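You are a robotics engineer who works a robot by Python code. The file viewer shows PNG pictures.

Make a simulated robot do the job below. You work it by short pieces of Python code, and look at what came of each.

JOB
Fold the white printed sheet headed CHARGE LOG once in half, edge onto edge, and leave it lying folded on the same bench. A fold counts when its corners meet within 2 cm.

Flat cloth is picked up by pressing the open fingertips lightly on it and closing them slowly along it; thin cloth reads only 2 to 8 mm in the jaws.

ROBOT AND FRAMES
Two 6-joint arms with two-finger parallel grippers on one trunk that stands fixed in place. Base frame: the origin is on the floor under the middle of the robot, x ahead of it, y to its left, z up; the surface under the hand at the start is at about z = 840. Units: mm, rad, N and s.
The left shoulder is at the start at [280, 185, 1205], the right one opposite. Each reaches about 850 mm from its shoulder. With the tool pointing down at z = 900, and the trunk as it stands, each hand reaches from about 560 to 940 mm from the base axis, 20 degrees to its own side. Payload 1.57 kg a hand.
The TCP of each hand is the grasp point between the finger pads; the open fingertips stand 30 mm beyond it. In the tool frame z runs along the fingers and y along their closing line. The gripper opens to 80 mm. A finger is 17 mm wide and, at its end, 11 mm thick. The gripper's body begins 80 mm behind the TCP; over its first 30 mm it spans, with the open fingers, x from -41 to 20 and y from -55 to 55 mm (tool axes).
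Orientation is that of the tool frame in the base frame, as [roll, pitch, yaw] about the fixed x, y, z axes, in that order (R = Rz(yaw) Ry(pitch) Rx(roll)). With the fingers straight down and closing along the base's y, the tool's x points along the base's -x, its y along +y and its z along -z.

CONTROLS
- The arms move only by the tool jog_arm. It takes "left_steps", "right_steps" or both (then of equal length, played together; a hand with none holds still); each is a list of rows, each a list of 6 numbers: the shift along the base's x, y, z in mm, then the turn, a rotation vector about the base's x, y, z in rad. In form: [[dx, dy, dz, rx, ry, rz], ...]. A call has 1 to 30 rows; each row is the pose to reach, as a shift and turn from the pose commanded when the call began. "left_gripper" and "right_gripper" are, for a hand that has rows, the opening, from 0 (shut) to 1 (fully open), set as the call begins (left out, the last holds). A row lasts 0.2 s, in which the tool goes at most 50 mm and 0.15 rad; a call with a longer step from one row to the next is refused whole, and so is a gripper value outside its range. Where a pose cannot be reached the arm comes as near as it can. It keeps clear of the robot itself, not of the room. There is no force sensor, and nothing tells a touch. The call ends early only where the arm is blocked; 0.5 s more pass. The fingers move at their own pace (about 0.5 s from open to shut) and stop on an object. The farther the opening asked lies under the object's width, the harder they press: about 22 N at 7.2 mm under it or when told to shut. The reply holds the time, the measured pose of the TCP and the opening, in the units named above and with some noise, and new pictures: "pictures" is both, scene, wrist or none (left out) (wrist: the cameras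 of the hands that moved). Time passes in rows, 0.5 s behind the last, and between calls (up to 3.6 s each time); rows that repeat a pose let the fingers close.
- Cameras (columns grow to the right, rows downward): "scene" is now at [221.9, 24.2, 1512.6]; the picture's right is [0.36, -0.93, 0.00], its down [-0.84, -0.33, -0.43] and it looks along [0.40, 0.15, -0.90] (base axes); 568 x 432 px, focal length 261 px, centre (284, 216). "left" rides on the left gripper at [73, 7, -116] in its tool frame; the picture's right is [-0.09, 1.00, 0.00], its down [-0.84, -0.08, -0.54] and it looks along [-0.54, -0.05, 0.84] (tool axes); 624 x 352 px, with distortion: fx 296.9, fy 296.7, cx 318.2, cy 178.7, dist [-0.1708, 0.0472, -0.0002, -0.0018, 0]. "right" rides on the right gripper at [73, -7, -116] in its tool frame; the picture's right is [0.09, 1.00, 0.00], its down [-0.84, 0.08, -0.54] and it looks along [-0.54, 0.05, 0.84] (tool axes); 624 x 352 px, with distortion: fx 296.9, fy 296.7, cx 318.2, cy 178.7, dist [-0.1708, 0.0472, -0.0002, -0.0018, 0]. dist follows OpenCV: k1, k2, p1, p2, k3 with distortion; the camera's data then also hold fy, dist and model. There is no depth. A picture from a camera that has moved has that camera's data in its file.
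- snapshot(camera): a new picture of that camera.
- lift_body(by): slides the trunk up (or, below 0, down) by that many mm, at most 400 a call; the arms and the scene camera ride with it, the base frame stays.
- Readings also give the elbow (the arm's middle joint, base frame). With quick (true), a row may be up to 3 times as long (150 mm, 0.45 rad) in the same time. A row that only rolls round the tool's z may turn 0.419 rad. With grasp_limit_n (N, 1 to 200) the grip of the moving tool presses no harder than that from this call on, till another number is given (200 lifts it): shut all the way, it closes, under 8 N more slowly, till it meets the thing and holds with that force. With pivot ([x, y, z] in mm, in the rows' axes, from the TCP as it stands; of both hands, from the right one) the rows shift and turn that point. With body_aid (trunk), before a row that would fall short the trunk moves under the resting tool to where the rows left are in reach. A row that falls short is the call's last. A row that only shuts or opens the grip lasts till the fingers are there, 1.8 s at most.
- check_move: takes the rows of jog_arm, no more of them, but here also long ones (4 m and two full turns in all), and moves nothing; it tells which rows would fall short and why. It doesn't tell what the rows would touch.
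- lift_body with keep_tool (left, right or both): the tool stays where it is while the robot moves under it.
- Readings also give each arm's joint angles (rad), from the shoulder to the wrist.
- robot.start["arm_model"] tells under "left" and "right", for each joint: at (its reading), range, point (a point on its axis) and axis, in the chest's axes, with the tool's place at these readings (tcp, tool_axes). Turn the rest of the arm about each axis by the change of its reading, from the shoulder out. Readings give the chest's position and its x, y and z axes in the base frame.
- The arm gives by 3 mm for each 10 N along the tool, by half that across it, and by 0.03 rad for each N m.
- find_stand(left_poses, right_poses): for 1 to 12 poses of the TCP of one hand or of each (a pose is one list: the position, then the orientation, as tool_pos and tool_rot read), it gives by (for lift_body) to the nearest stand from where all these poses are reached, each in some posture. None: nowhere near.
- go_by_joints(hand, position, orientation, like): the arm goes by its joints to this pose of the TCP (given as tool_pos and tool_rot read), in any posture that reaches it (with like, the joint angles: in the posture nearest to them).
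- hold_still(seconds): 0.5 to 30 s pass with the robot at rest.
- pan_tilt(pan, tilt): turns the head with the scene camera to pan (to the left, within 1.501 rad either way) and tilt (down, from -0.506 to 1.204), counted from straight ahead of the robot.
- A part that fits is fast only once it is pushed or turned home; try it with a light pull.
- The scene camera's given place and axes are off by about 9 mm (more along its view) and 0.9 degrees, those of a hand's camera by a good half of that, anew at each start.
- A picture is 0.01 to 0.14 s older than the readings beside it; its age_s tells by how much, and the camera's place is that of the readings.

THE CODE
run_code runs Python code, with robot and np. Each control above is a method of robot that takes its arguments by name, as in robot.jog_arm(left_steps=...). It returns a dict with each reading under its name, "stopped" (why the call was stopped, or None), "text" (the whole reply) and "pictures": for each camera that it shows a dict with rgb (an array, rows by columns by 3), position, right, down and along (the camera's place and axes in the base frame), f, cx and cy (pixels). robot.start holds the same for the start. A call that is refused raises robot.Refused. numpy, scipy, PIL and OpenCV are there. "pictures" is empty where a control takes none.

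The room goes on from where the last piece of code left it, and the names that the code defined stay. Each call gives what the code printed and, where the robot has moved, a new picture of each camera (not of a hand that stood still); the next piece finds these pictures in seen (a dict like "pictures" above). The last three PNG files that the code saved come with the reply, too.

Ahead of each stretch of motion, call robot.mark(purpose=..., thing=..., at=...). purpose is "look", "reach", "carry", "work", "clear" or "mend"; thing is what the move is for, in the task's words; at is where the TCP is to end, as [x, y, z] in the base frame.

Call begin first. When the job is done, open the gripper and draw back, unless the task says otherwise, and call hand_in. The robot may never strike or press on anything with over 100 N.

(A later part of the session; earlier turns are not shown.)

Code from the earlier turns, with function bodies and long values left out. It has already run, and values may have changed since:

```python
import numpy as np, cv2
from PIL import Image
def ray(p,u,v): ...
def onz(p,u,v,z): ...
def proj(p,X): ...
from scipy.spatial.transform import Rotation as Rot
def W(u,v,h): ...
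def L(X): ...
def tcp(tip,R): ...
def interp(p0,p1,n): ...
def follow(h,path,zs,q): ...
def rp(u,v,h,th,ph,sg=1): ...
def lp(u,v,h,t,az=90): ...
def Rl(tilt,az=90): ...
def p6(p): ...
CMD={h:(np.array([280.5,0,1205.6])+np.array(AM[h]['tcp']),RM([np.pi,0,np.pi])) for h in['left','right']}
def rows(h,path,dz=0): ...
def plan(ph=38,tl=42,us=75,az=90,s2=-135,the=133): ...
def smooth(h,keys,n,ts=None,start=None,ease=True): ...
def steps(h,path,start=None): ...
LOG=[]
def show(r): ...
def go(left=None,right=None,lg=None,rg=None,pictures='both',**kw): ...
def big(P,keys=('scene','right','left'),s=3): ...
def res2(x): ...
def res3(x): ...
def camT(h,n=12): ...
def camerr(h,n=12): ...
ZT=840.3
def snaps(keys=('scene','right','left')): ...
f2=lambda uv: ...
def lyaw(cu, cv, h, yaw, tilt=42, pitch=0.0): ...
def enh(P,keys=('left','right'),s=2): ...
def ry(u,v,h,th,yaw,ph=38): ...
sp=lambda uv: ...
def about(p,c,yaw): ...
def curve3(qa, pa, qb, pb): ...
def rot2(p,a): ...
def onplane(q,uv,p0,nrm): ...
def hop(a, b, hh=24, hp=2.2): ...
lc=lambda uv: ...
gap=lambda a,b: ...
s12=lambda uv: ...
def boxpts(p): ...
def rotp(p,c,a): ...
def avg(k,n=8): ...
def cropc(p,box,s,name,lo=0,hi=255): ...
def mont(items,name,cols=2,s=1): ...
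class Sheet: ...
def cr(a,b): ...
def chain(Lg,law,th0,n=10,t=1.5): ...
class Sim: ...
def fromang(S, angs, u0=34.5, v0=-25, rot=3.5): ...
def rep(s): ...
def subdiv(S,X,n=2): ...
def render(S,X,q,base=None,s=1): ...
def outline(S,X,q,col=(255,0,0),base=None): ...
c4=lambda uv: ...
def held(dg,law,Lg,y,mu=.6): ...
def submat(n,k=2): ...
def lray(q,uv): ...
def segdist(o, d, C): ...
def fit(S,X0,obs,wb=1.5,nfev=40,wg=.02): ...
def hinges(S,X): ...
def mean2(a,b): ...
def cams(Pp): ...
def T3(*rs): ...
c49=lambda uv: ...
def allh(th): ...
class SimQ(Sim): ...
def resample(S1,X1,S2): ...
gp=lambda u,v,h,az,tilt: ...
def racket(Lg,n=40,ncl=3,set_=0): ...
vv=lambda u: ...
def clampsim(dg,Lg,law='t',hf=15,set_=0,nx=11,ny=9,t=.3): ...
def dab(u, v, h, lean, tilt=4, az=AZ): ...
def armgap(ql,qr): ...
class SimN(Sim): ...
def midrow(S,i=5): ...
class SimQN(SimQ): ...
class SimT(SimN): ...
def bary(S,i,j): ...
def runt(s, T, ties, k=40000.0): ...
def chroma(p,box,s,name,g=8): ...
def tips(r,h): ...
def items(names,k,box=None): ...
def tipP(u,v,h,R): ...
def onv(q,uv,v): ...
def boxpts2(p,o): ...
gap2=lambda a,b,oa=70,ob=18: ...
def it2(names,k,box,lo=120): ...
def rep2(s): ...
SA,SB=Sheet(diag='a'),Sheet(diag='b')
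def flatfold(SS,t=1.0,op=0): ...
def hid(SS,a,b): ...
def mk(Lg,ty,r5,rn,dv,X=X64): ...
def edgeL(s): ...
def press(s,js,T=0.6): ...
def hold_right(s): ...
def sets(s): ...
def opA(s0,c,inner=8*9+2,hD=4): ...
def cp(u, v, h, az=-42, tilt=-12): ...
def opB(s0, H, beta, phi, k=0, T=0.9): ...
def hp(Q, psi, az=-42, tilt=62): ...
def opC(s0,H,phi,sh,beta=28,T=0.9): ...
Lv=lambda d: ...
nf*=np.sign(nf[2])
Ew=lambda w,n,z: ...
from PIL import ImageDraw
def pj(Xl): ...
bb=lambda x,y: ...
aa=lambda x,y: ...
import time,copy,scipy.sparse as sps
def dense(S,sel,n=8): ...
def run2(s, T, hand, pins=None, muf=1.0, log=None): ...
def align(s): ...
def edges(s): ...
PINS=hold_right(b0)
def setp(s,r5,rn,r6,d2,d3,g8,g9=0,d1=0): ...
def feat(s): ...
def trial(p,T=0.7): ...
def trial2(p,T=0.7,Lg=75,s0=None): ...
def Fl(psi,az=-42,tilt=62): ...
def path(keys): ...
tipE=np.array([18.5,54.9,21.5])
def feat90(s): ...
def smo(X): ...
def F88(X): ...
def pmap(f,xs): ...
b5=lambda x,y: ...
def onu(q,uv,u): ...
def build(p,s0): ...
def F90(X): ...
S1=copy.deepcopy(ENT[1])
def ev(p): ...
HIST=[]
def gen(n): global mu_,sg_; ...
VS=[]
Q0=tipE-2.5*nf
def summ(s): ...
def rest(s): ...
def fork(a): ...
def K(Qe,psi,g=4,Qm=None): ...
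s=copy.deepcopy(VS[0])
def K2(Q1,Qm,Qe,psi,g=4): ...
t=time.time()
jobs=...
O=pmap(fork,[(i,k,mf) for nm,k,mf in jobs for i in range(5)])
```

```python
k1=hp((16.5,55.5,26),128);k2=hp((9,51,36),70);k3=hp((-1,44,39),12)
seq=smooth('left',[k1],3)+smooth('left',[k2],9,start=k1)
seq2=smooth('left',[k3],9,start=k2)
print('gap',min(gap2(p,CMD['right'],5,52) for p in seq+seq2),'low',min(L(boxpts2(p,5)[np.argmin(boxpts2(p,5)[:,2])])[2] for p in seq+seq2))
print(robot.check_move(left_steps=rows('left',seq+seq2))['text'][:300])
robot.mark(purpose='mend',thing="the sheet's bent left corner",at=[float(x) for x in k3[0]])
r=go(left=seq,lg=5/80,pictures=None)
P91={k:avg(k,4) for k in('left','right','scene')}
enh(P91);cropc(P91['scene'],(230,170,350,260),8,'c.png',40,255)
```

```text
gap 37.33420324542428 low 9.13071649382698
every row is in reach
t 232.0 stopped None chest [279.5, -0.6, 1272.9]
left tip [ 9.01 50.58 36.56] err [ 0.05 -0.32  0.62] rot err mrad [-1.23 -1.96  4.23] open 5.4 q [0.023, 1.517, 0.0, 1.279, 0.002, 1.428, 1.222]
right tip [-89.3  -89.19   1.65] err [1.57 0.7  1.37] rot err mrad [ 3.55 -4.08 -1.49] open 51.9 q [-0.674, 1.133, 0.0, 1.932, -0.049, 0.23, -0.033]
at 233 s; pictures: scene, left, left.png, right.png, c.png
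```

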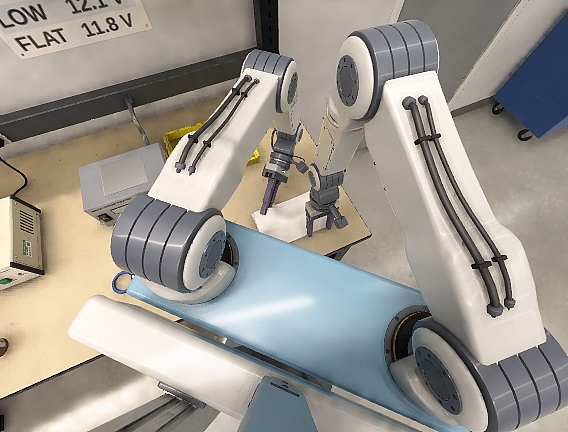

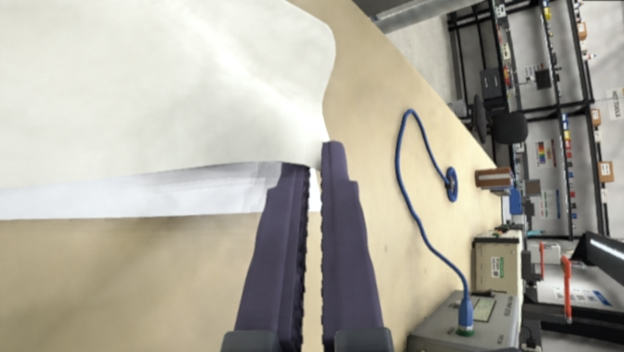

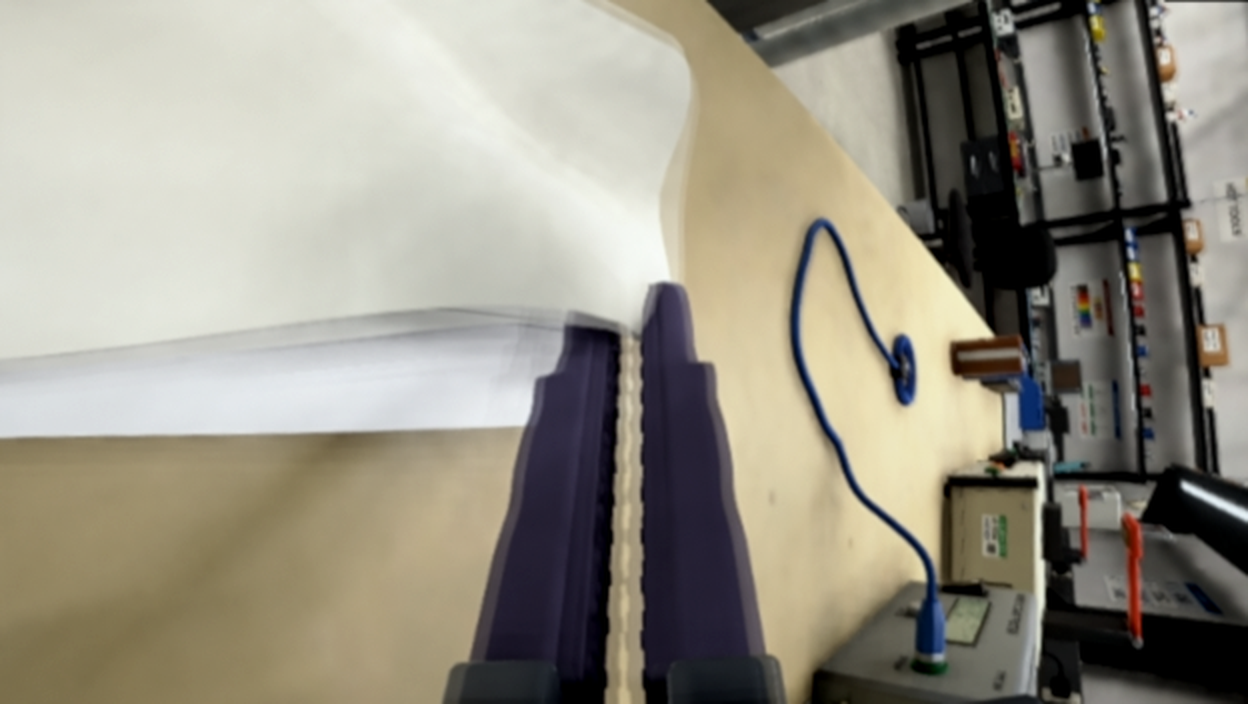

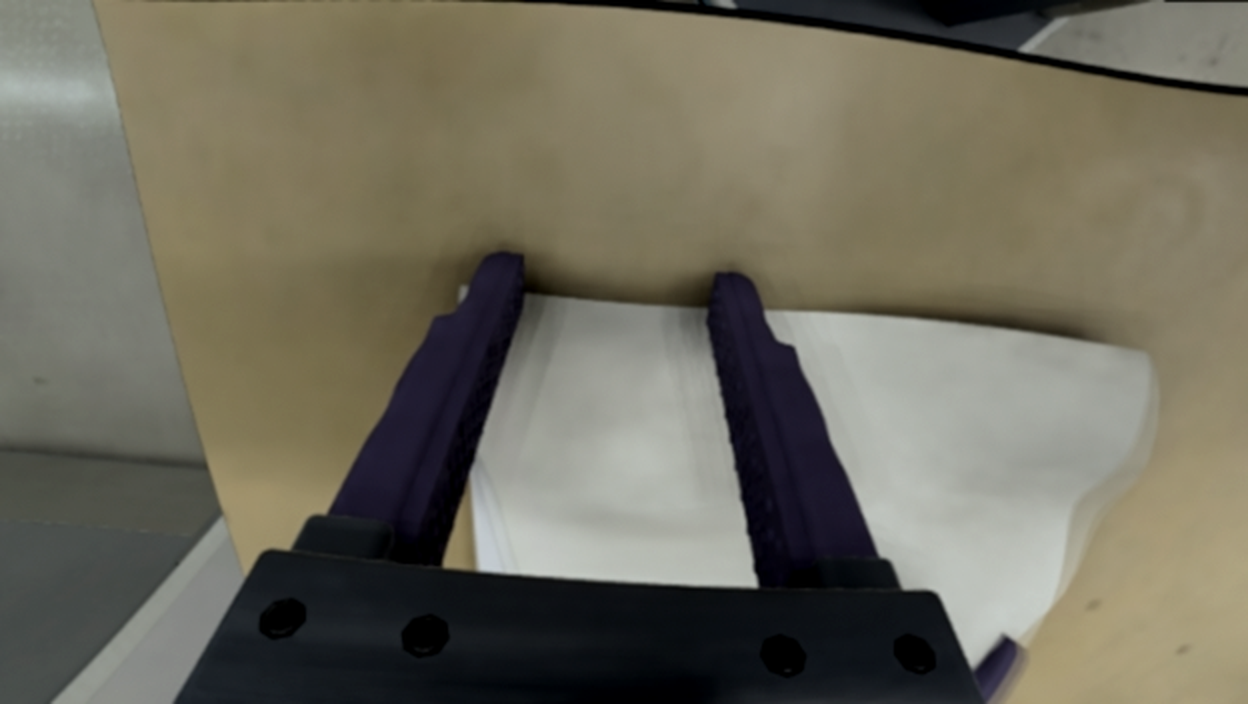

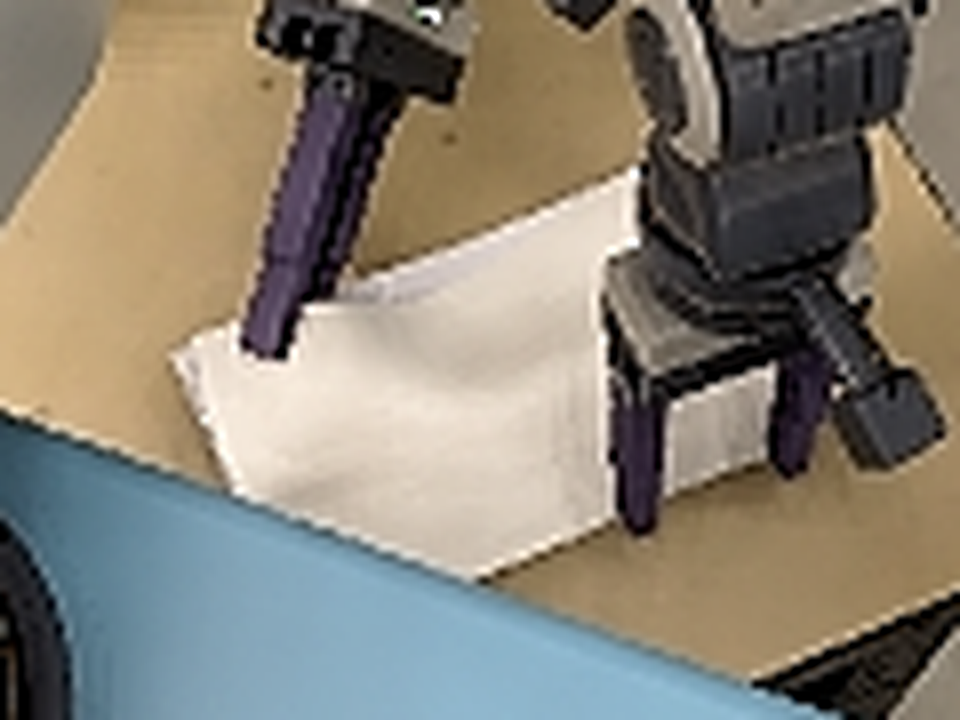

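```python
rs=[robot.snapshot(camera='left') for i in range(4)]
for r in rs: print(r['time'],r.get('left_opening'),r.get('left_tool_pos'),r.get('right_tool_pos'))
P91={k:avg(k,3) for k in('left','right','scene')}
enh(P91);cropc(P91['scene'],(230,120,370,260),7,'c.png',20,255)
```

```text
Traceback (most recent call last):
  File "code221", line 2, in <module>
    for r in rs: print(r['time'],r.get('left_opening'),r.get('left_tool_pos'),r.get('right_tool_pos'))
                       ~^^^^^^^^
KeyError: 'time'
at 233 s; pictures: none, as the robot has not moved
```

```python
print(rs[0].keys(),rs[0]['text'][:400])
print([np.round(np.abs(a['pictures']['left']['rgb'].astype(float)-rs[0]['pictures']['left']['rgb']).mean(),1) for a in rs])
P91={k:avg(k,3) for k in('left','right','scene')}
enh(P91);cropc(P91['scene'],(230,120,370,260),7,'c.png',20,255)
```

```text
dict_keys(['stopped', 'text', 'taken', 'pictures']) taken
[np.float64(0.0), np.float64(4.9), np.float64(7.7), np.float64(13.1)]
at 233 s; pictures: left.png, right.png, c.png
```

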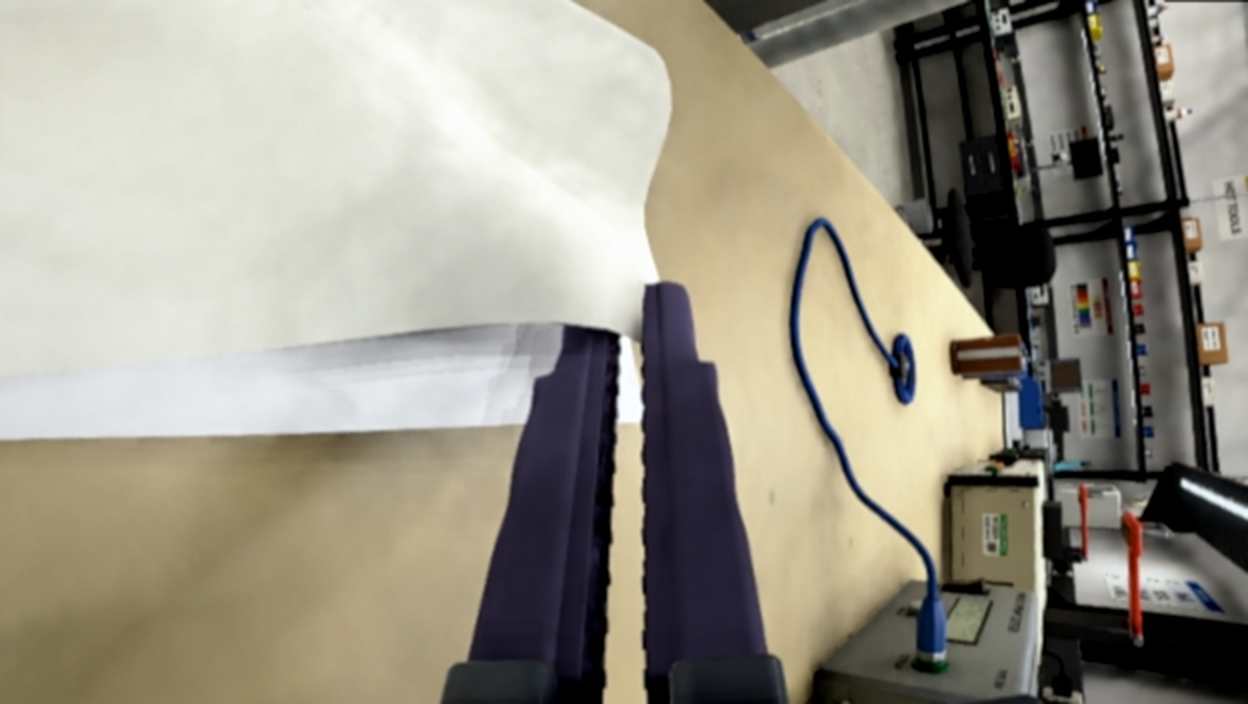

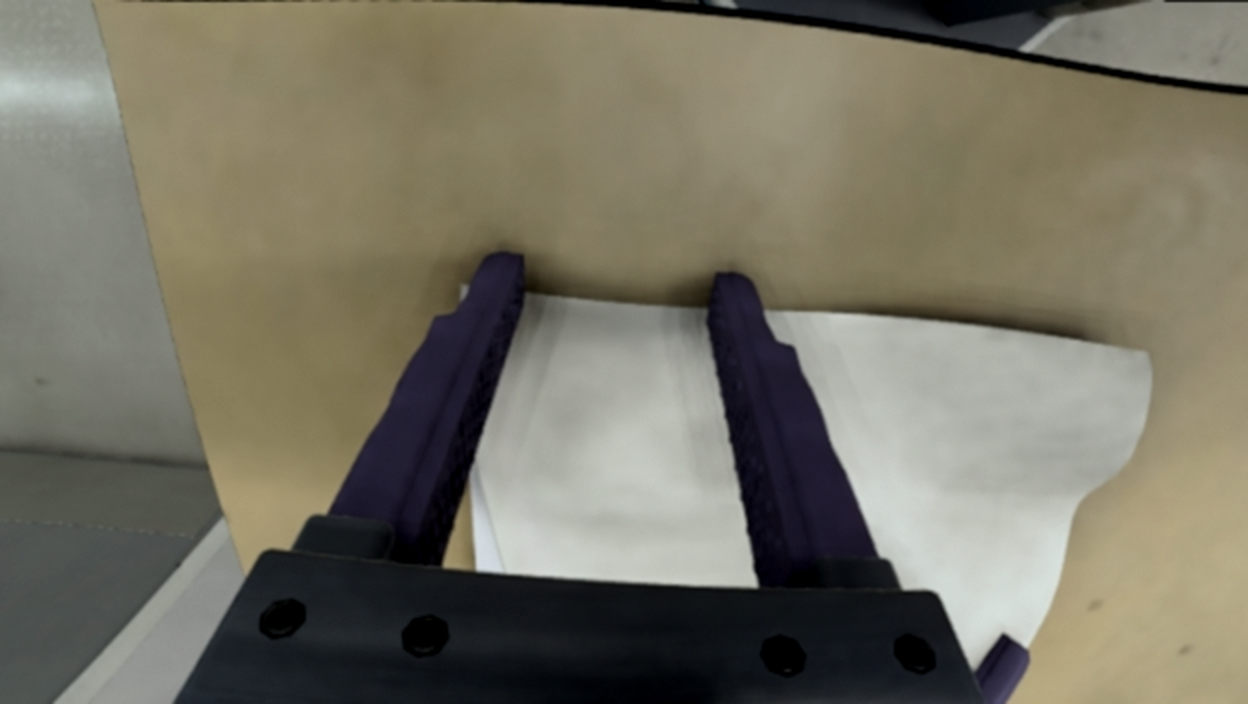

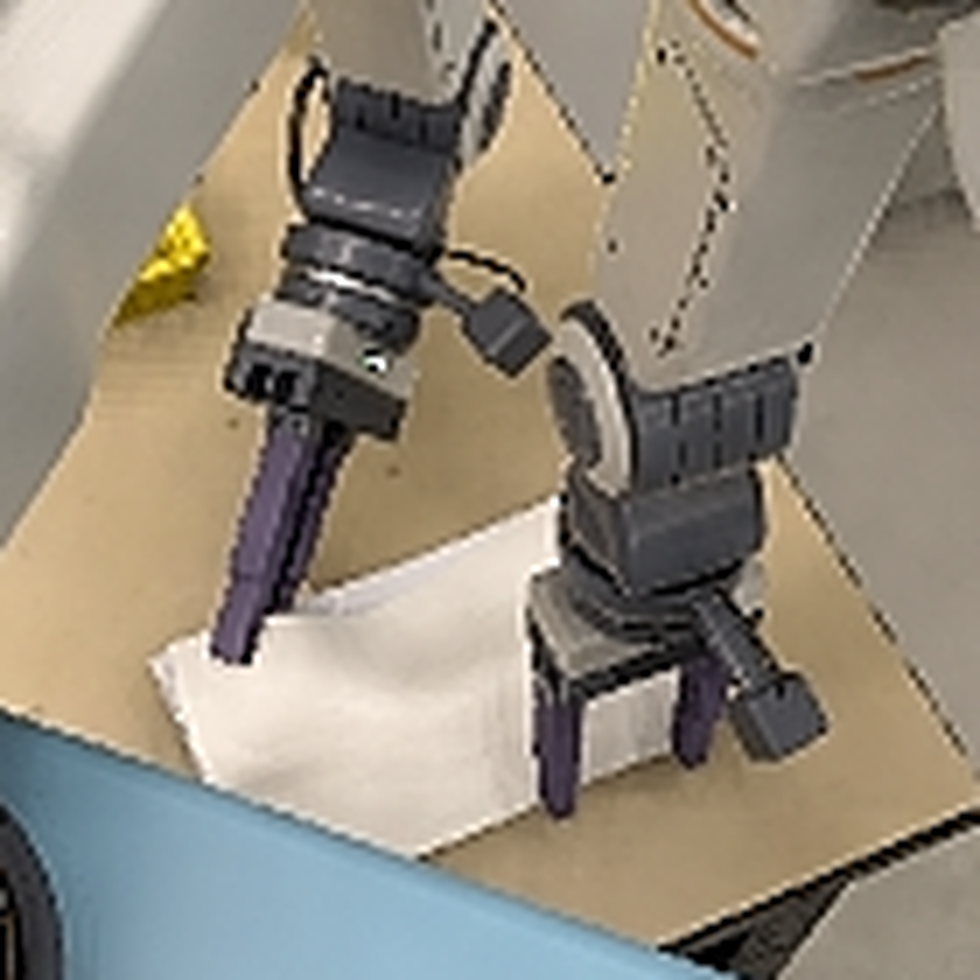

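```python
q91=cams(P91)
cropc(P91['left'],(255,110,385,240),8,'b.png',40,255);cropc(P91['right'],(450,250,570,352),8,'a.png',30,230)
cropc(P91['scene'],(240,190,300,240),16,'c.png',60,255)
```

```text
at 233 s; pictures: b.png, a.png, c.png
```

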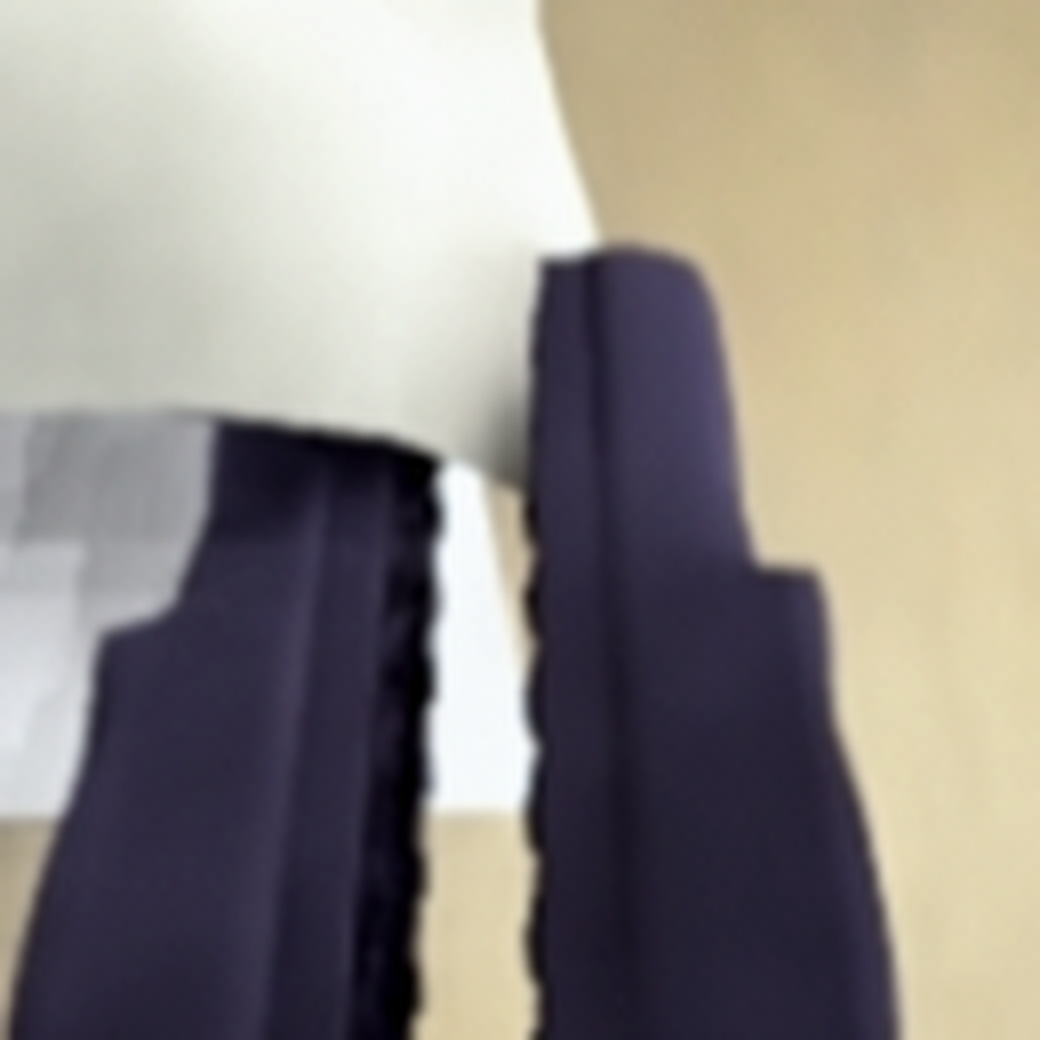

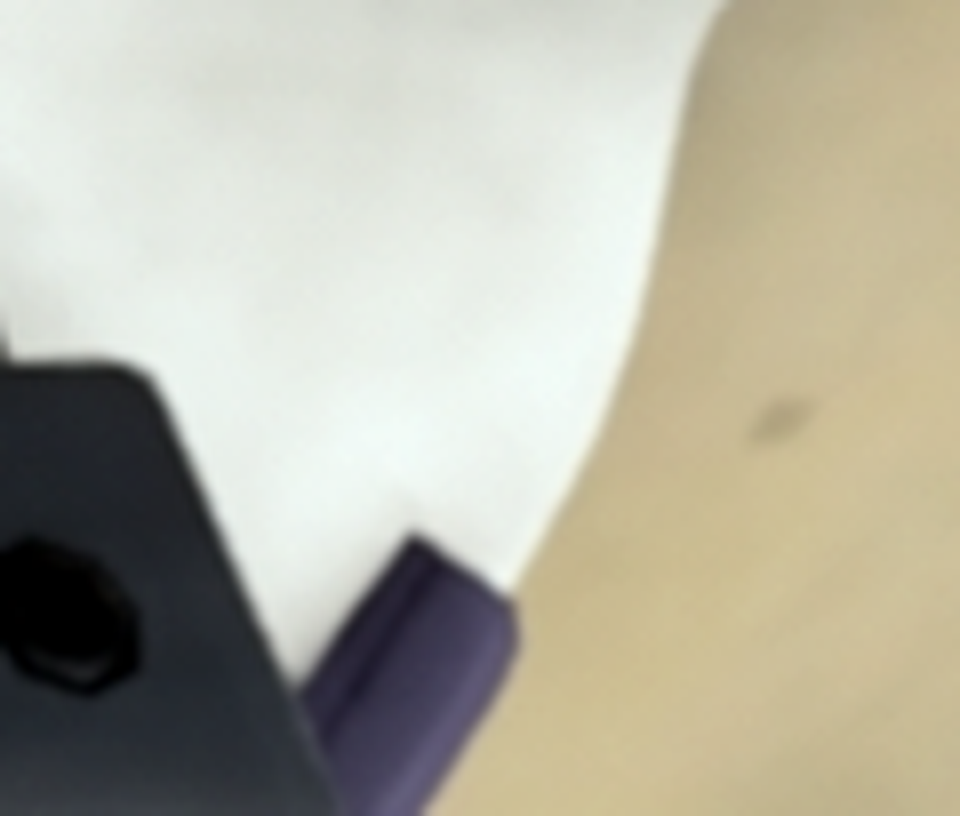

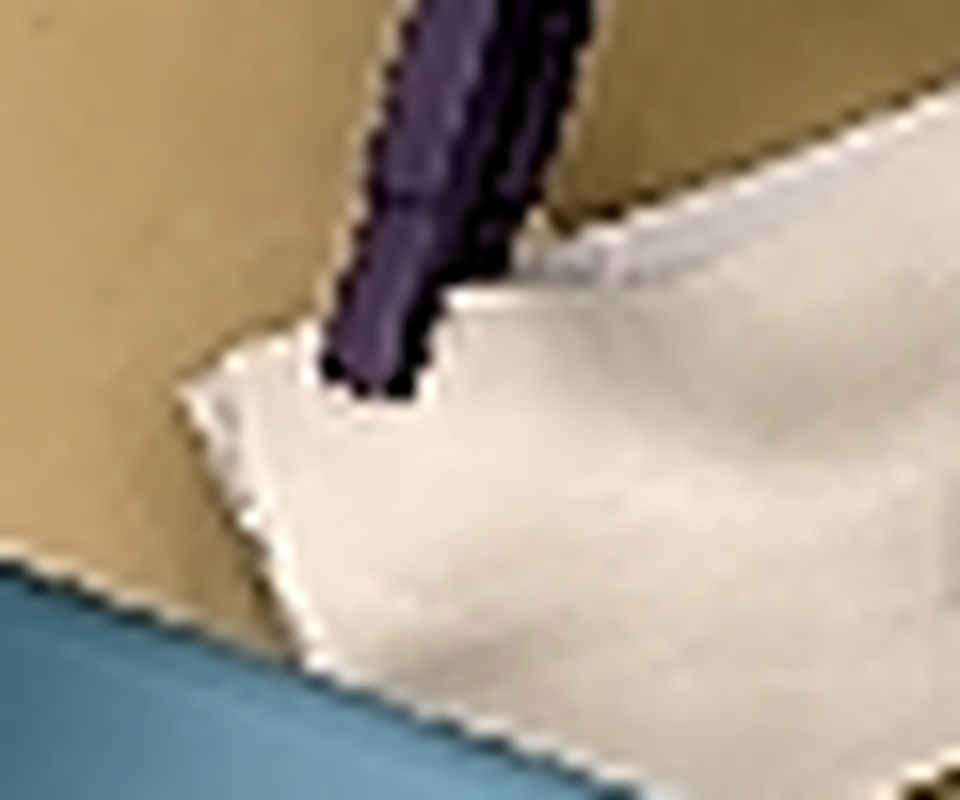

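```python
r=LOG[-1];Rm=Rot.from_euler('xyz',r['left_tool_rot']).as_matrix();tipB=np.array(r['left_tool_pos'])+30*Rm[:,2]
b8=lambda x,y:(255+(x+.5)/8-.5,110+(y+.5)/8-.5)
def intool(px,ax,val):
    o,d=ray(q91[0],*px);o=(o-tipB)@Rm;d=d@Rm;return np.round(o+d*(val-o[ax])/d[ax],1)
print('upper finger tip corner',intool(b8(541,260),0,8.5))
for p in[(215,415),(400,440),(525,490)]: print(p,[intool(b8(*p),0,x).tolist() for x in(12,8.5,0)])
c16=lambda x,y:(240+(x+.5)/16-.5,190+(y+.5)/16-.5)
for h in(20,25,30): X=onz(q91[2],*c16(232,352),ZT+h);print('D',np.round(L(X),1),np.round((X-tipB)@Rm,1))
def half(i):
    s=copy.deepcopy(VS[i]);h,T=path([(0,Q0,132,20),(.3,(16.5,55.5,24.5),128,4),(.7,(9,51,35),70,4),(.9,(9,51,35),70,4)]);run2(s,T,h,PINS);t_,F_,o_=h(1.)
    return s.X,s.V,s.th0,s.prev,np.round((s.X[[90,91,92,81,82]]-t_)@F_).astype(int).tolist()+[rest(s)]
O=pmap(half,range(5));HS=[]
for i,o in enumerate(O):
    print(o[4]);s=copy.deepcopy(VS[i]);s.X,s.V,s.th0,s.prev=o[:4];HS.append(s)
edges(HS[0])
```

```text
upper finger tip corner [ 8.5  4.9 -3. ]
(215, 415) [[12.0, -12.2, -24.8], [8.5, -13.5, -18.4], [0.0, -16.7, -2.9]]
(400, 440) [[12.0, -2.2, -29.4], [8.5, -2.9, -23.3], [0.0, -4.7, -8.4]]
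(525, 490) [[12.0, 4.2, -35.4], [8.5, 3.8, -29.6], [0.0, 3.0, -15.6]]
D [35.4 73.7 20. ] [-38.4  -3.7   4. ]
D [32.9 74.  25. ] [-35.2   0.9   3.5]
D [30.4 74.4 30. ] [-32.1   5.5   3. ]
[[-24, 5, 0], [-5, 1, -18], [14, -3, -36], [-6, 1, 21], [13, -2, 3], 'd1 -15 d2 -17,-10 d3 -13,-13,-13 g8 -67,-40 g9 -22']
[[-18, 1, -7], [8, 1, -15], [8, -22, -28], [-11, 2, 20], [8, -10, 9], 'd1 -1 d2 -27,-58 d3 -40,-40,-40 g8 -30,-18 g9 -4']
[[-21, 1, -5], [3, 1, -17], [21, -11, -31], [-9, 1, 21], [13, -6, 8], 'd1 -18 d2 -14,-17 d3 -9,-9,-9 g8 -45,-27 g9 -2']
[[-20, 1, -10], [6, 1, -18], [17, -20, -29], [-13, 1, 17], [10, -7, 7], 'd1 -3 d2 -2,2 d3 -55,-55,-55 g8 -24,-14 g9 -39']
[[-20, 1, -12], [5, 1, -21], [22, -16, -32], [-13, 1, 15], [10, -4, 4], 'd1 -8 d2 1,5 d3 -48,-48,-48 g8 -33,-20 g9 -4']
 topL [[-99, 72, 17], [-81, 70, 38], [-53, 70, 38], [-29, 69, 23], [0, 68, 24], [26, 68, 32]]
 topF [[26, 68, 32], [24, 44, 43], [22, 19, 54], [28, -7, 50], [33, -33, 42]]
 botL [[33, 82, 27], [5, 80, 25], [-22, 78, 21], [-49, 77, 11], [-75, 75, 3]]
 botF [[33, 82, 27], [35, 55, 25], [37, 28, 23], [39, 1, 20], [41, -25, 17]]
at 233 s; pictures: none, as the robot has not moved
```

```python
def half2(i):
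    s=copy.deepcopy(VS[i]);h,T=path([(0,Q0,132,20),(.3,(16.5,55.5,24.5),128,5),(.7,(9,51,35),70,5),(.9,(9,51,35),70,5)]);run2(s,T,h,PINS,muf=.15);t_,F_,o_=h(1.)
    return s.X,s.V,s.th0,s.prev,np.round((s.X[[90,91,92,81,82]]-t_)@F_).astype(int).tolist()+[rest(s)]
O=pmap(half2,range(5));HS=[]
for i,o in enumerate(O):
    print(o[4]);s=copy.deepcopy(VS[i]);s.X,s.V,s.th0,s.prev=o[:4];HS.append(s)
edges(HS[0])
def fork2(a):
    i,Qe,psi,muf=a;s=copy.deepcopy(HS[i]);h,T=path([(0,(9,51,35),70,4.2),(.5,Qe,psi,4.2),(.65,Qe,psi,4.2)]);run2(s,T,h,PINS,muf=muf);Xm=s.X.copy();t_,F_,o_=h(1.)
    rel=(Xm[[90,91,81,82]]-t_)@F_
    s.run(.4,pins=lambda a:PINS);a1=summ(s);s.run(.5)
    return Xm,'rel %s | held %s | free %s | %s'%(np.round(rel).astype(int).tolist(),a1,summ(s),rest(s)),s.X.copy()
t=time.time();jobs=[((0,45,42),12,.3),((0,45,42),12,1.),((5,48,40),12,.6)]
O=pmap(fork2,[(i,*j) for j in jobs for i in range(5)])
for k,j in enumerate(jobs):
    print(j)
    for i in range(5): print('  ',i,O[k*5+i][1])
print(time.time()-t)
```

```text
[[-17, 2, -5], [8, 2, -14], [10, -21, -28], [-9, 2, 22], [10, -11, 9], 'd1 1 d2 -34,-34 d3 -13,-13,-13 g8 -67,-40 g9 -22']
[[-10, 3, 0], [12, -4, -13], [3, -27, -23], [6, 11, 22], [9, -13, 13], 'd1 40 d2 -58,-58 d3 -40,-40,-40 g8 -30,-18 g9 2']
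[[-12, 3, -2], [12, -3, -13], [4, -26, -26], [1, 7, 23], [8, -15, 11], 'd1 31 d2 -37,-44 d3 -9,-9,-9 g8 -45,-27 g9 -2']
[[-12, 1, -4], [13, -3, -15], [6, -26, -27], [-1, 9, 20], [8, -14, 10], 'd1 35 d2 -40,-40 d3 -55,-55,-55 g8 -24,-14 g9 -39']
[[-16, 2, -10], [10, 2, -18], [9, -22, -30], [-8, 2, 17], [12, -10, 7], 'd1 -7 d2 -19,-45 d3 -48,-48,-48 g8 -33,-20 g9 -4']
 topL [[-96, 73, 19], [-73, 71, 35], [-46, 73, 29], [-24, 74, 11], [1, 70, 24], [25, 59, 34]]
 topF [[25, 59, 34], [12, 39, 46], [22, 17, 34], [32, -5, 21], [37, -29, 12]]
 botL [[36, 82, 8], [8, 80, 9], [-20, 79, 9], [-47, 77, 5], [-75, 76, 1]]
 botF [[36, 82, 8], [38, 55, 7], [40, 28, 5], [41, 1, 4], [43, -26, 2]]
((0, 45, 42), 12, 0.3)
   0 rel [[0, 1, -2], [20, -9, -17], [18, 9, 18], [7, -13, 7]] | held DA [ -7 -10   5]=13 CB 3 top 38 | free DA [-10  -5   1]=11 CB 3 top 37 | d1 68 d2 -12,-34 d3 -13,-13,-13 g8 -67,-40 g9 -22
   1 rel [[18, -7, -15], [-4, -23, -18], [18, -11, 12], [-8, -9, 6]] | held DA [-13 -24  39]=47 CB 2 top 54 | free DA [-14  -9  36]=39 CB 7 top 45 | d1 56 d2 -58,-58 d3 -40,-40,-40 g8 -30,-18 g9 2
   2 rel [[30, 8, 0], [26, -17, -10], [25, -1, 26], [7, -11, 9]] | held DA [-8 -8  9]=14 CB 3 top 39 | free DA [-10  -2   5]=11 CB 5 top 36 | d1 69 d2 -34,-40 d3 -9,-9,-9 g8 -45,-27 g9 -2
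   3 rel [[-10, 2, -4], [14, -5, -15], [4, 8, 19], [7, -17, 9]] | held DA [ -5 -18  34]=38 CB 3 top 47 | free DA [-4 -6 28]=28 CB 5 top 38 | d1 35 d2 1,-10 d3 -55,-55,-55 g8 -24,-14 g9 -39
   4 rel [[-9, 1, -6], [6, 2, -29], [14, 2, 9], [27, -6, -13]] | held DA [-6 -8  1]=9 CB 3 top 36 | free DA [-3 -3  1]=4 CB 4 top 36 | d1 -7 d2 71,56 d3 -48,-48,-48 g8 -33,-20 g9 -4
((0, 45, 42), 12, 1.0)
   0 rel [[-12, 1, 7], [2, 1, -17], [12, 2, 21], [25, -5, -2]] | held DA [-7 -6  1]=9 CB 3 top 40 | free DA [-9  0 -1]=8 CB 4 top 39 | d1 4 d2 43,37 d3 -13,-13,-13 g8 -67,-40 g9 -22
   1 rel [[27, -4, -6], [10, -23, -14], [24, -11, 21], [0, -12, 9]] | held DA [-13 -22  36]=44 CB 2 top 51 | free DA [-14  -8  33]=36 CB 7 top 45 | d1 66 d2 -58,-58 d3 -40,-40,-40 g8 -30,-18 g9 2
   2 rel [[-9, 2, -1], [17, -5, -12], [7, 9, 22], [5, -16, 11]] | held DA [-7 -7  9]=13 CB 3 top 39 | free DA [-8 -1  5]=9 CB 5 top 36 | d1 55 d2 -23,-37 d3 -9,-9,-9 g8 -45,-27 g9 -2
   3 rel [[-10, 1, -5], [15, -4, -14], [0, 7, 20], [7, -17, 10]] | held DA [ -3 -16  28]=32 CB 3 top 41 | free DA [-3 -5 22]=22 CB 5 top 38 | d1 38 d2 14,-7 d3 -55,-55,-55 g8 -24,-14 g9 -39
   4 rel [[-17, 1, -7], [7, 1, -19], [-5, 2, 18], [16, -8, 5]] | held DA [-5 -8  1]=9 CB 3 top 36 | free DA [-3 -3  1]=4 CB 4 top 35 | d1 -6 d2 70,51 d3 -48,-48,-48 g8 -33,-20 g9 -4
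((5, 48, 40), 12, 0.6)
   0 rel [[-8, 2, 6], [6, 1, -17], [17, 0, 20], [27, -10, -3]] | held DA [-6 -3  1]=7 CB 3 top 39 | free DA [-8  2 -1]=8 CB 4 top 38 | d1 4 d2 30,18 d3 -13,-13,-13 g8 -67,-40 g9 -22
   1 rel [[23, 2, -10], [7, -19, -19], [26, -10, 15], [0, -13, 8]] | held DA [-13 -22  36]=44 CB 2 top 51 | free DA [-14  -8  33]=36 CB 7 top 45 | d1 65 d2 -58,-58 d3 -40,-40,-40 g8 -30,-18 g9 2
   2 rel [[27, 7, -2], [21, -18, -12], [23, -3, 24], [3, -12, 9]] | held DA [-8 -9  9]=15 CB 3 top 39 | free DA [-10  -3   5]=11 CB 5 top 36 | d1 70 d2 -31,-44 d3 -9,-9,-9 g8 -45,-27 g9 -2
   3 rel [[-5, 1, -4], [17, -6, -18], [12, 8, 17], [7, -15, 6]] | held DA [ -7 -23  37]=44 CB 3 top 51 | free DA [ -6 -10  32]=33 CB 5 top 38 | d1 50 d2 -13,-28 d3 -55,-55,-55 g8 -24,-14 g9 -39
   4 rel [[-17, 1, -7], [7, 1, -19], [-5, 2, 18], [16, -9, 4]] | held DA [-3 -7  4]=8 CB 3 top 36 | free DA [-1 -2  1]=2 CB 5 top 35 | d1 -7 d2 54,40 d3 -48,-48,-48 g8 -33,-20 g9 -4
54.627355337142944
at 233 s; pictures: none, as the robot has not moved
```

```python
a8=lambda x,y:(450+(x+.5)/8-.5,250+(y+.5)/8-.5)
lL=[b8(601,245),b8(570,150),b8(541,30)]+[f2(p) for p in[(645,205),(652,180),(665,140),(671,100),(665,60)]]
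lR=[a8(*p) for p in[(400,770),(512,598),(560,515),(600,440),(635,330),(660,220),(690,80),(728,0)]]+[f2(p) for p in[(1110,478),(1135,452),(1150,400),(1148,352)]]
for a,e in curve3(q91[0],lL,q91[1],lR): print(np.round(a,1),round(e,1),np.round((W(*a)-tipB)@Rm,1))
for Dc in[(33,74,25),(26,68,32),(25,59,34)]:
    print(Dc,'right',np.round((proj(q91[1],W(*Dc))[0]+.5-[450,250])*8),'left',np.round((proj(q91[0],W(*Dc))[0]+.5-[255,110])*8),'scene',np.round((proj(q91[2],W(*Dc))[0]+.5-[240,190])*16))
print('A',np.round(L(onz(q91[2],*c16(178,388),ZT+5)),1),T3((q91[2],c16(178,388)),(q91[0],b8(548,812))))
print('upper tip scene',np.round((proj(q91[2],tipB+Rm@[0,10,0])[0]+.5-[240,190])*16))
Ps=avg('scene',12);cropc(Ps,(244,198,280,234),26,'c.png',110,255)
```

```text
[-2.9 66.  35. ] 0.0 [-0.8  8.5 17.6]
[-11.3  68.4  30.4] 0.0 [ 2.8  6.8 26.7]
[-20.8  67.5  28.3] 0.0 [ 9.7  5.5 33.4]
[-25.5  63.1  31.5] 0.0 [16.8  6.2 32.5]
[-27.3  53.9  40.8] 0.0 [26.4  9.1 23.9]
[-29.   40.7  54.4] 0.0 [39.6 13.3 10.8]
[-32.7  32.2  62. ] 0.0 [49.7 15.3  4.7]
[-42.   29.9  61.9] 0.0 [57.9 14.9  9.4]
(33, 74, 25) right [467. 584.] left [547. 767.] scene [232. 352.]
(26, 68, 32) right [481. 596.] left [577. 660.] scene [271. 356.]
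(25, 59, 34) right [415. 610.] left [522. 632.] scene [317. 340.]
A [39.3 85.   5. ] (array([35. , 85.9, 15.7]), [0.9, 0.9])
upper tip scene [358. 386.]
at 233 s; pictures: c.png
```

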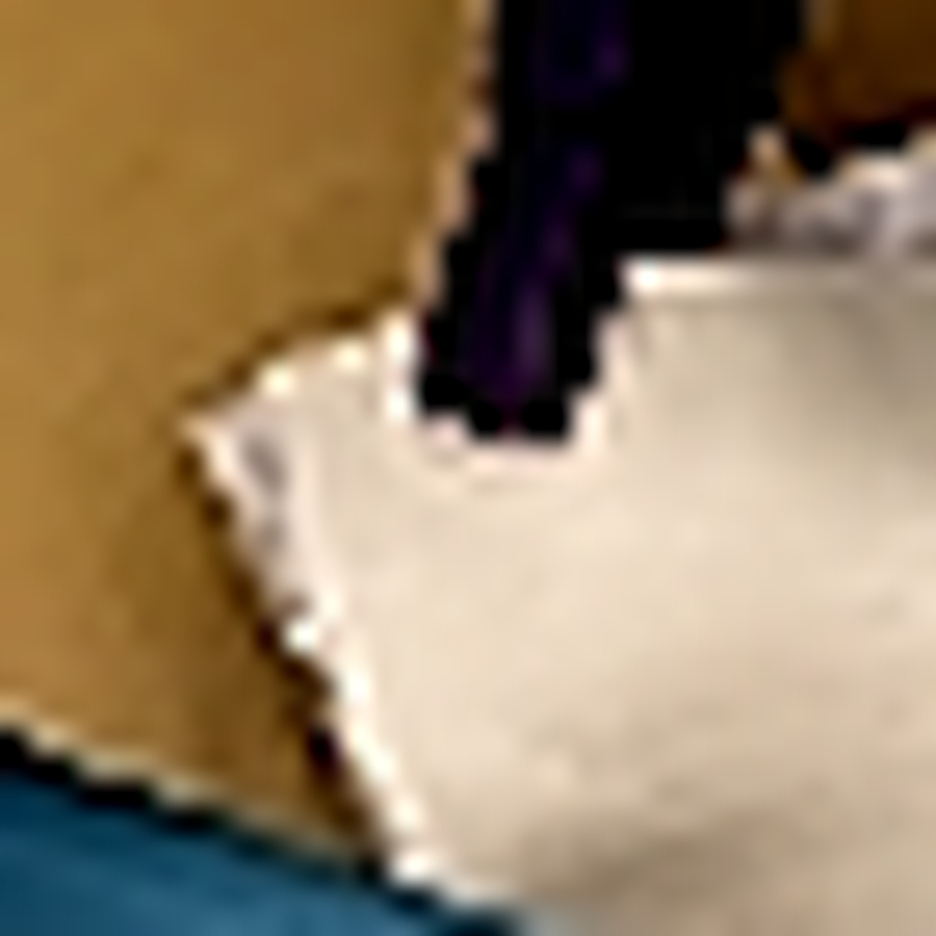

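```python
HS1=[o[0] for o in pmap(half,range(4))]
def subdiv(P):
    P=np.array(P)
    for k in range(1):
        Q=[P[0]]
        for i in range(len(P)-1):
            Q.append((P[i]+P[i+1])/2)
            Q.append((P[i]+6*P[i+1]+P[i+2])/8 if i+2<len(P) else P[i+1])
        P=np.array(Q)
    return P
def ov(pic,q,box,s_,name,shapes,lo=40,hi=255):
    cropc(pic,box,s_,name,lo,hi);im=Image.open(name);dr=ImageDraw.Draw(im)
    pj=lambda X:[tuple((p+.5-box[:2])*s_) for p in proj(q,X)]
    for sg in(-1,1):
        for x in(-8.5,8.5): dr.line(pj([tipB+Rm@[x,sg*n,z] for n,z in((2.7,-40),(2.7,0),(13.7,0))]),fill='lime',width=1)
        dr.line(pj([tipB+Rm@[x,sg*2.7,0] for x in(-8.5,8.5)]),fill='lime',width=1)
    for X,col in shapes:
        X=X.reshape(11,9,3)
        for c in(X[4:,0],X[-1,:6]): dr.line(pj([W(*p) for p in subdiv(c)]),fill=col,width=2)
    im.save(name)
sh=[(HS1[0],'red'),(HS1[2],'orange'),(HS[0].X,'blue')]
ov(P91['left'],q91[0],np.array((150,0,400,240)),4,'b.png',sh);ov(P91['right'],q91[1],np.array((440,160,600,352)),5,'a.png',sh,30,230);ov(Ps,q91[2],np.array((240,190,300,240)),16,'c.png',sh,90)
```

```text
at 233 s; pictures: b.png, a.png, c.png
```

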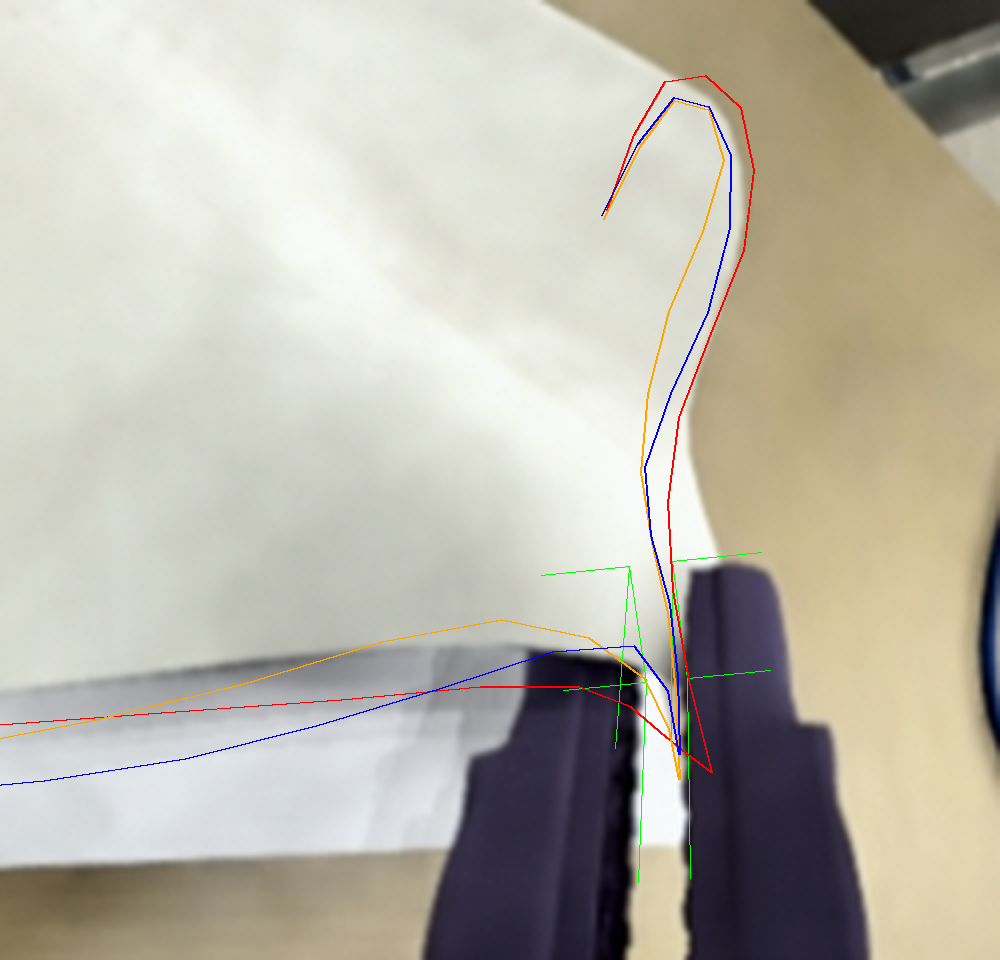

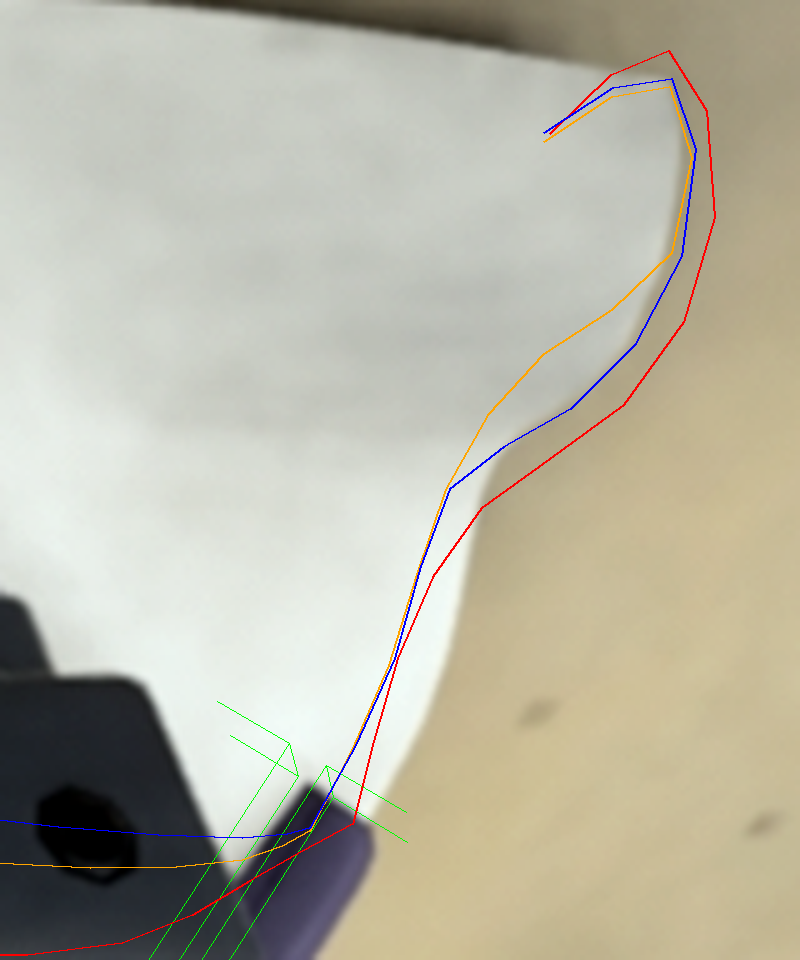

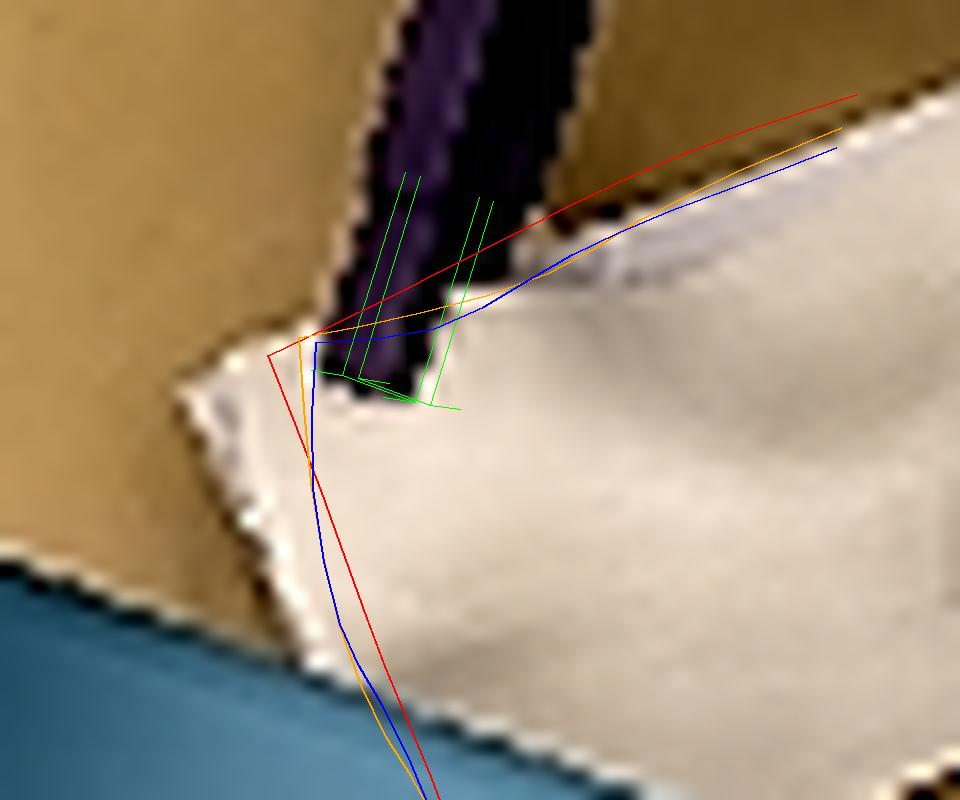

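```python
ps=[robot.snapshot(camera='left')['pictures']['left'] for i in range(16)]
print([k for k in ps[0] if k!='rgb'])
for p in ps:
    g=p['rgb'][260:280].astype(float).mean((0,2));m=g[280:350]>110;print(m.sum(),end=' ')
print();print(LOG[-1]['text'])
Image.fromarray(np.vstack([np.hstack([p['rgb'][100:230,260:390] for p in ps[k:k+4]]) for k in(0,4,8,12)])).resize((1040,1040),Image.LANCZOS).save('a.png')
```

```text
['position', 'right', 'down', 'along', 'f', 'cx', 'cy', 'fy', 'dist', 'model', 'age_s']
17 17 17 17 17 17 17 17 17 17 17 17 17 17 17 17 
time: 232.0
left_tool_pos: [544.1, 190.3, 891.0]
left_tool_rot: [2.088, -0.306, -1.716]
left_opening: 5.4
left_joint angles: [0.023, 1.517, 0.0, 1.279, 0.002, 1.428, 1.222]
left_elbow: [607.8, 192.7, 1258.5]
right_tool_pos: [545.0, 23.5, 871.6]
right_tool_rot: [3.138, -0.153, -2.389]
right_opening: 51.9
right_joint angles: [-0.674, 1.133, 0.0, 1.932, -0.049, 0.23, -0.033]
right_elbow: [522.2, 10.8, 1382.0]
left joints allow a turn about the tool's z of: [4.189, -1.745]
trunk travel left (down, up): [-870.0, 120.0]
chest position: [279.5, -0.6, 1272.9]
chest axes: [[1.0, 0.0001, 0.0002], [-0.0001, 1.0, -0.0002], [-0.0002, 0.0002, 1.0]]
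head pan, tilt: [0.37, 1.131]
at 233 s; pictures: a.png
```

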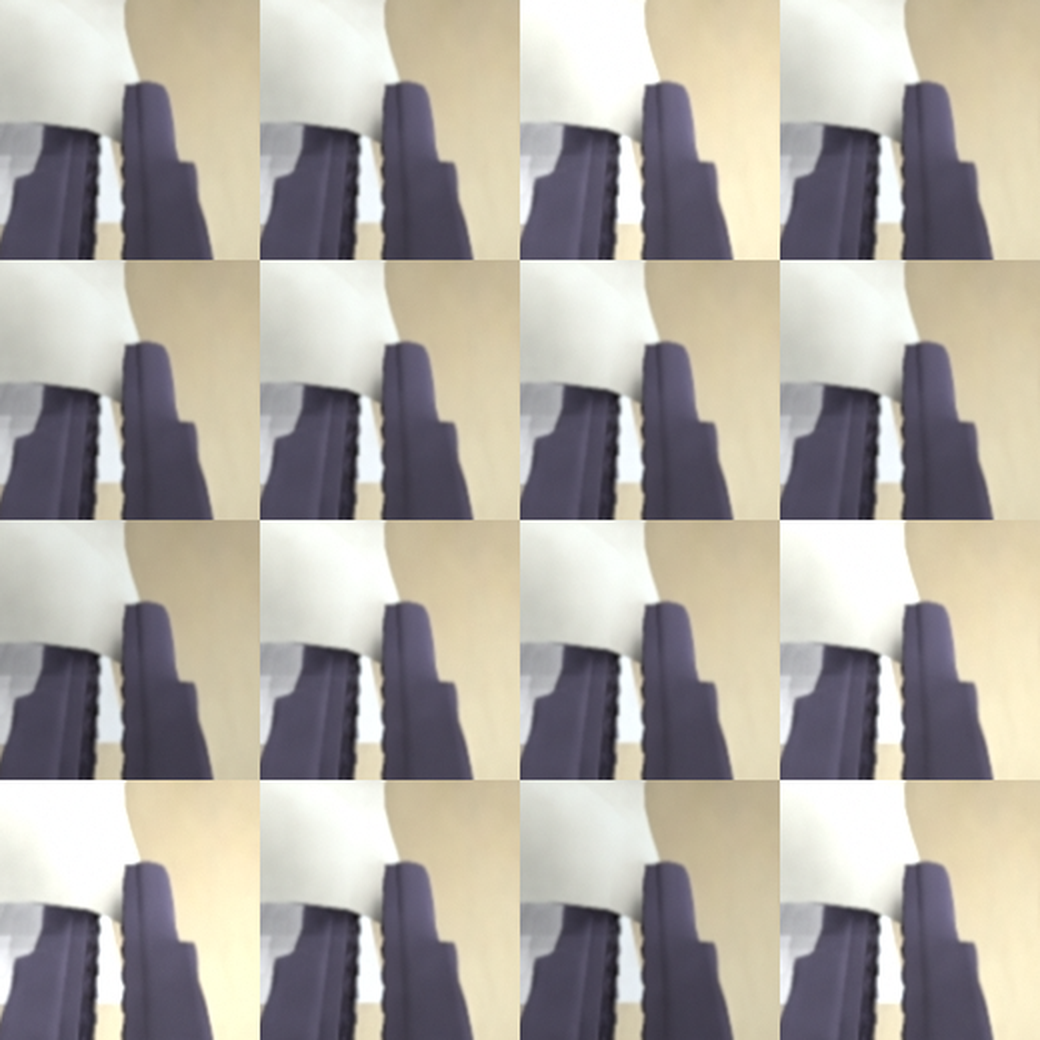

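```python
r=robot.hold_still(seconds=0.5);LOG.append(r);show(r)
P92={k:avg(k,3) for k in('left','right','scene')};q92=cams(P92)
cropc(P92['left'],(255,110,385,240),8,'b.png',40,255);cropc(P92['right'],(450,250,570,352),8,'a.png',30,230)
```

```text
t 233.1 stopped None chest [279.5, -0.6, 1272.9]
left tip [ 8.76 51.49 34.76] err [-0.26  0.52 -1.18] rot err mrad [ 2.   -4.5   2.93] open 5.5 q [0.021, 1.513, 0.0, 1.285, 0.0, 1.424, 1.227]
right tip [-89.23 -89.26   1.65] err [1.65 0.63 1.37] rot err mrad [ 3.55 -4.08 -1.49] open 51.8 q [-0.672, 1.133, 0.0, 1.932, -0.047, 0.23, -0.035]
at 233 s; pictures: scene, b.png, a.png
```

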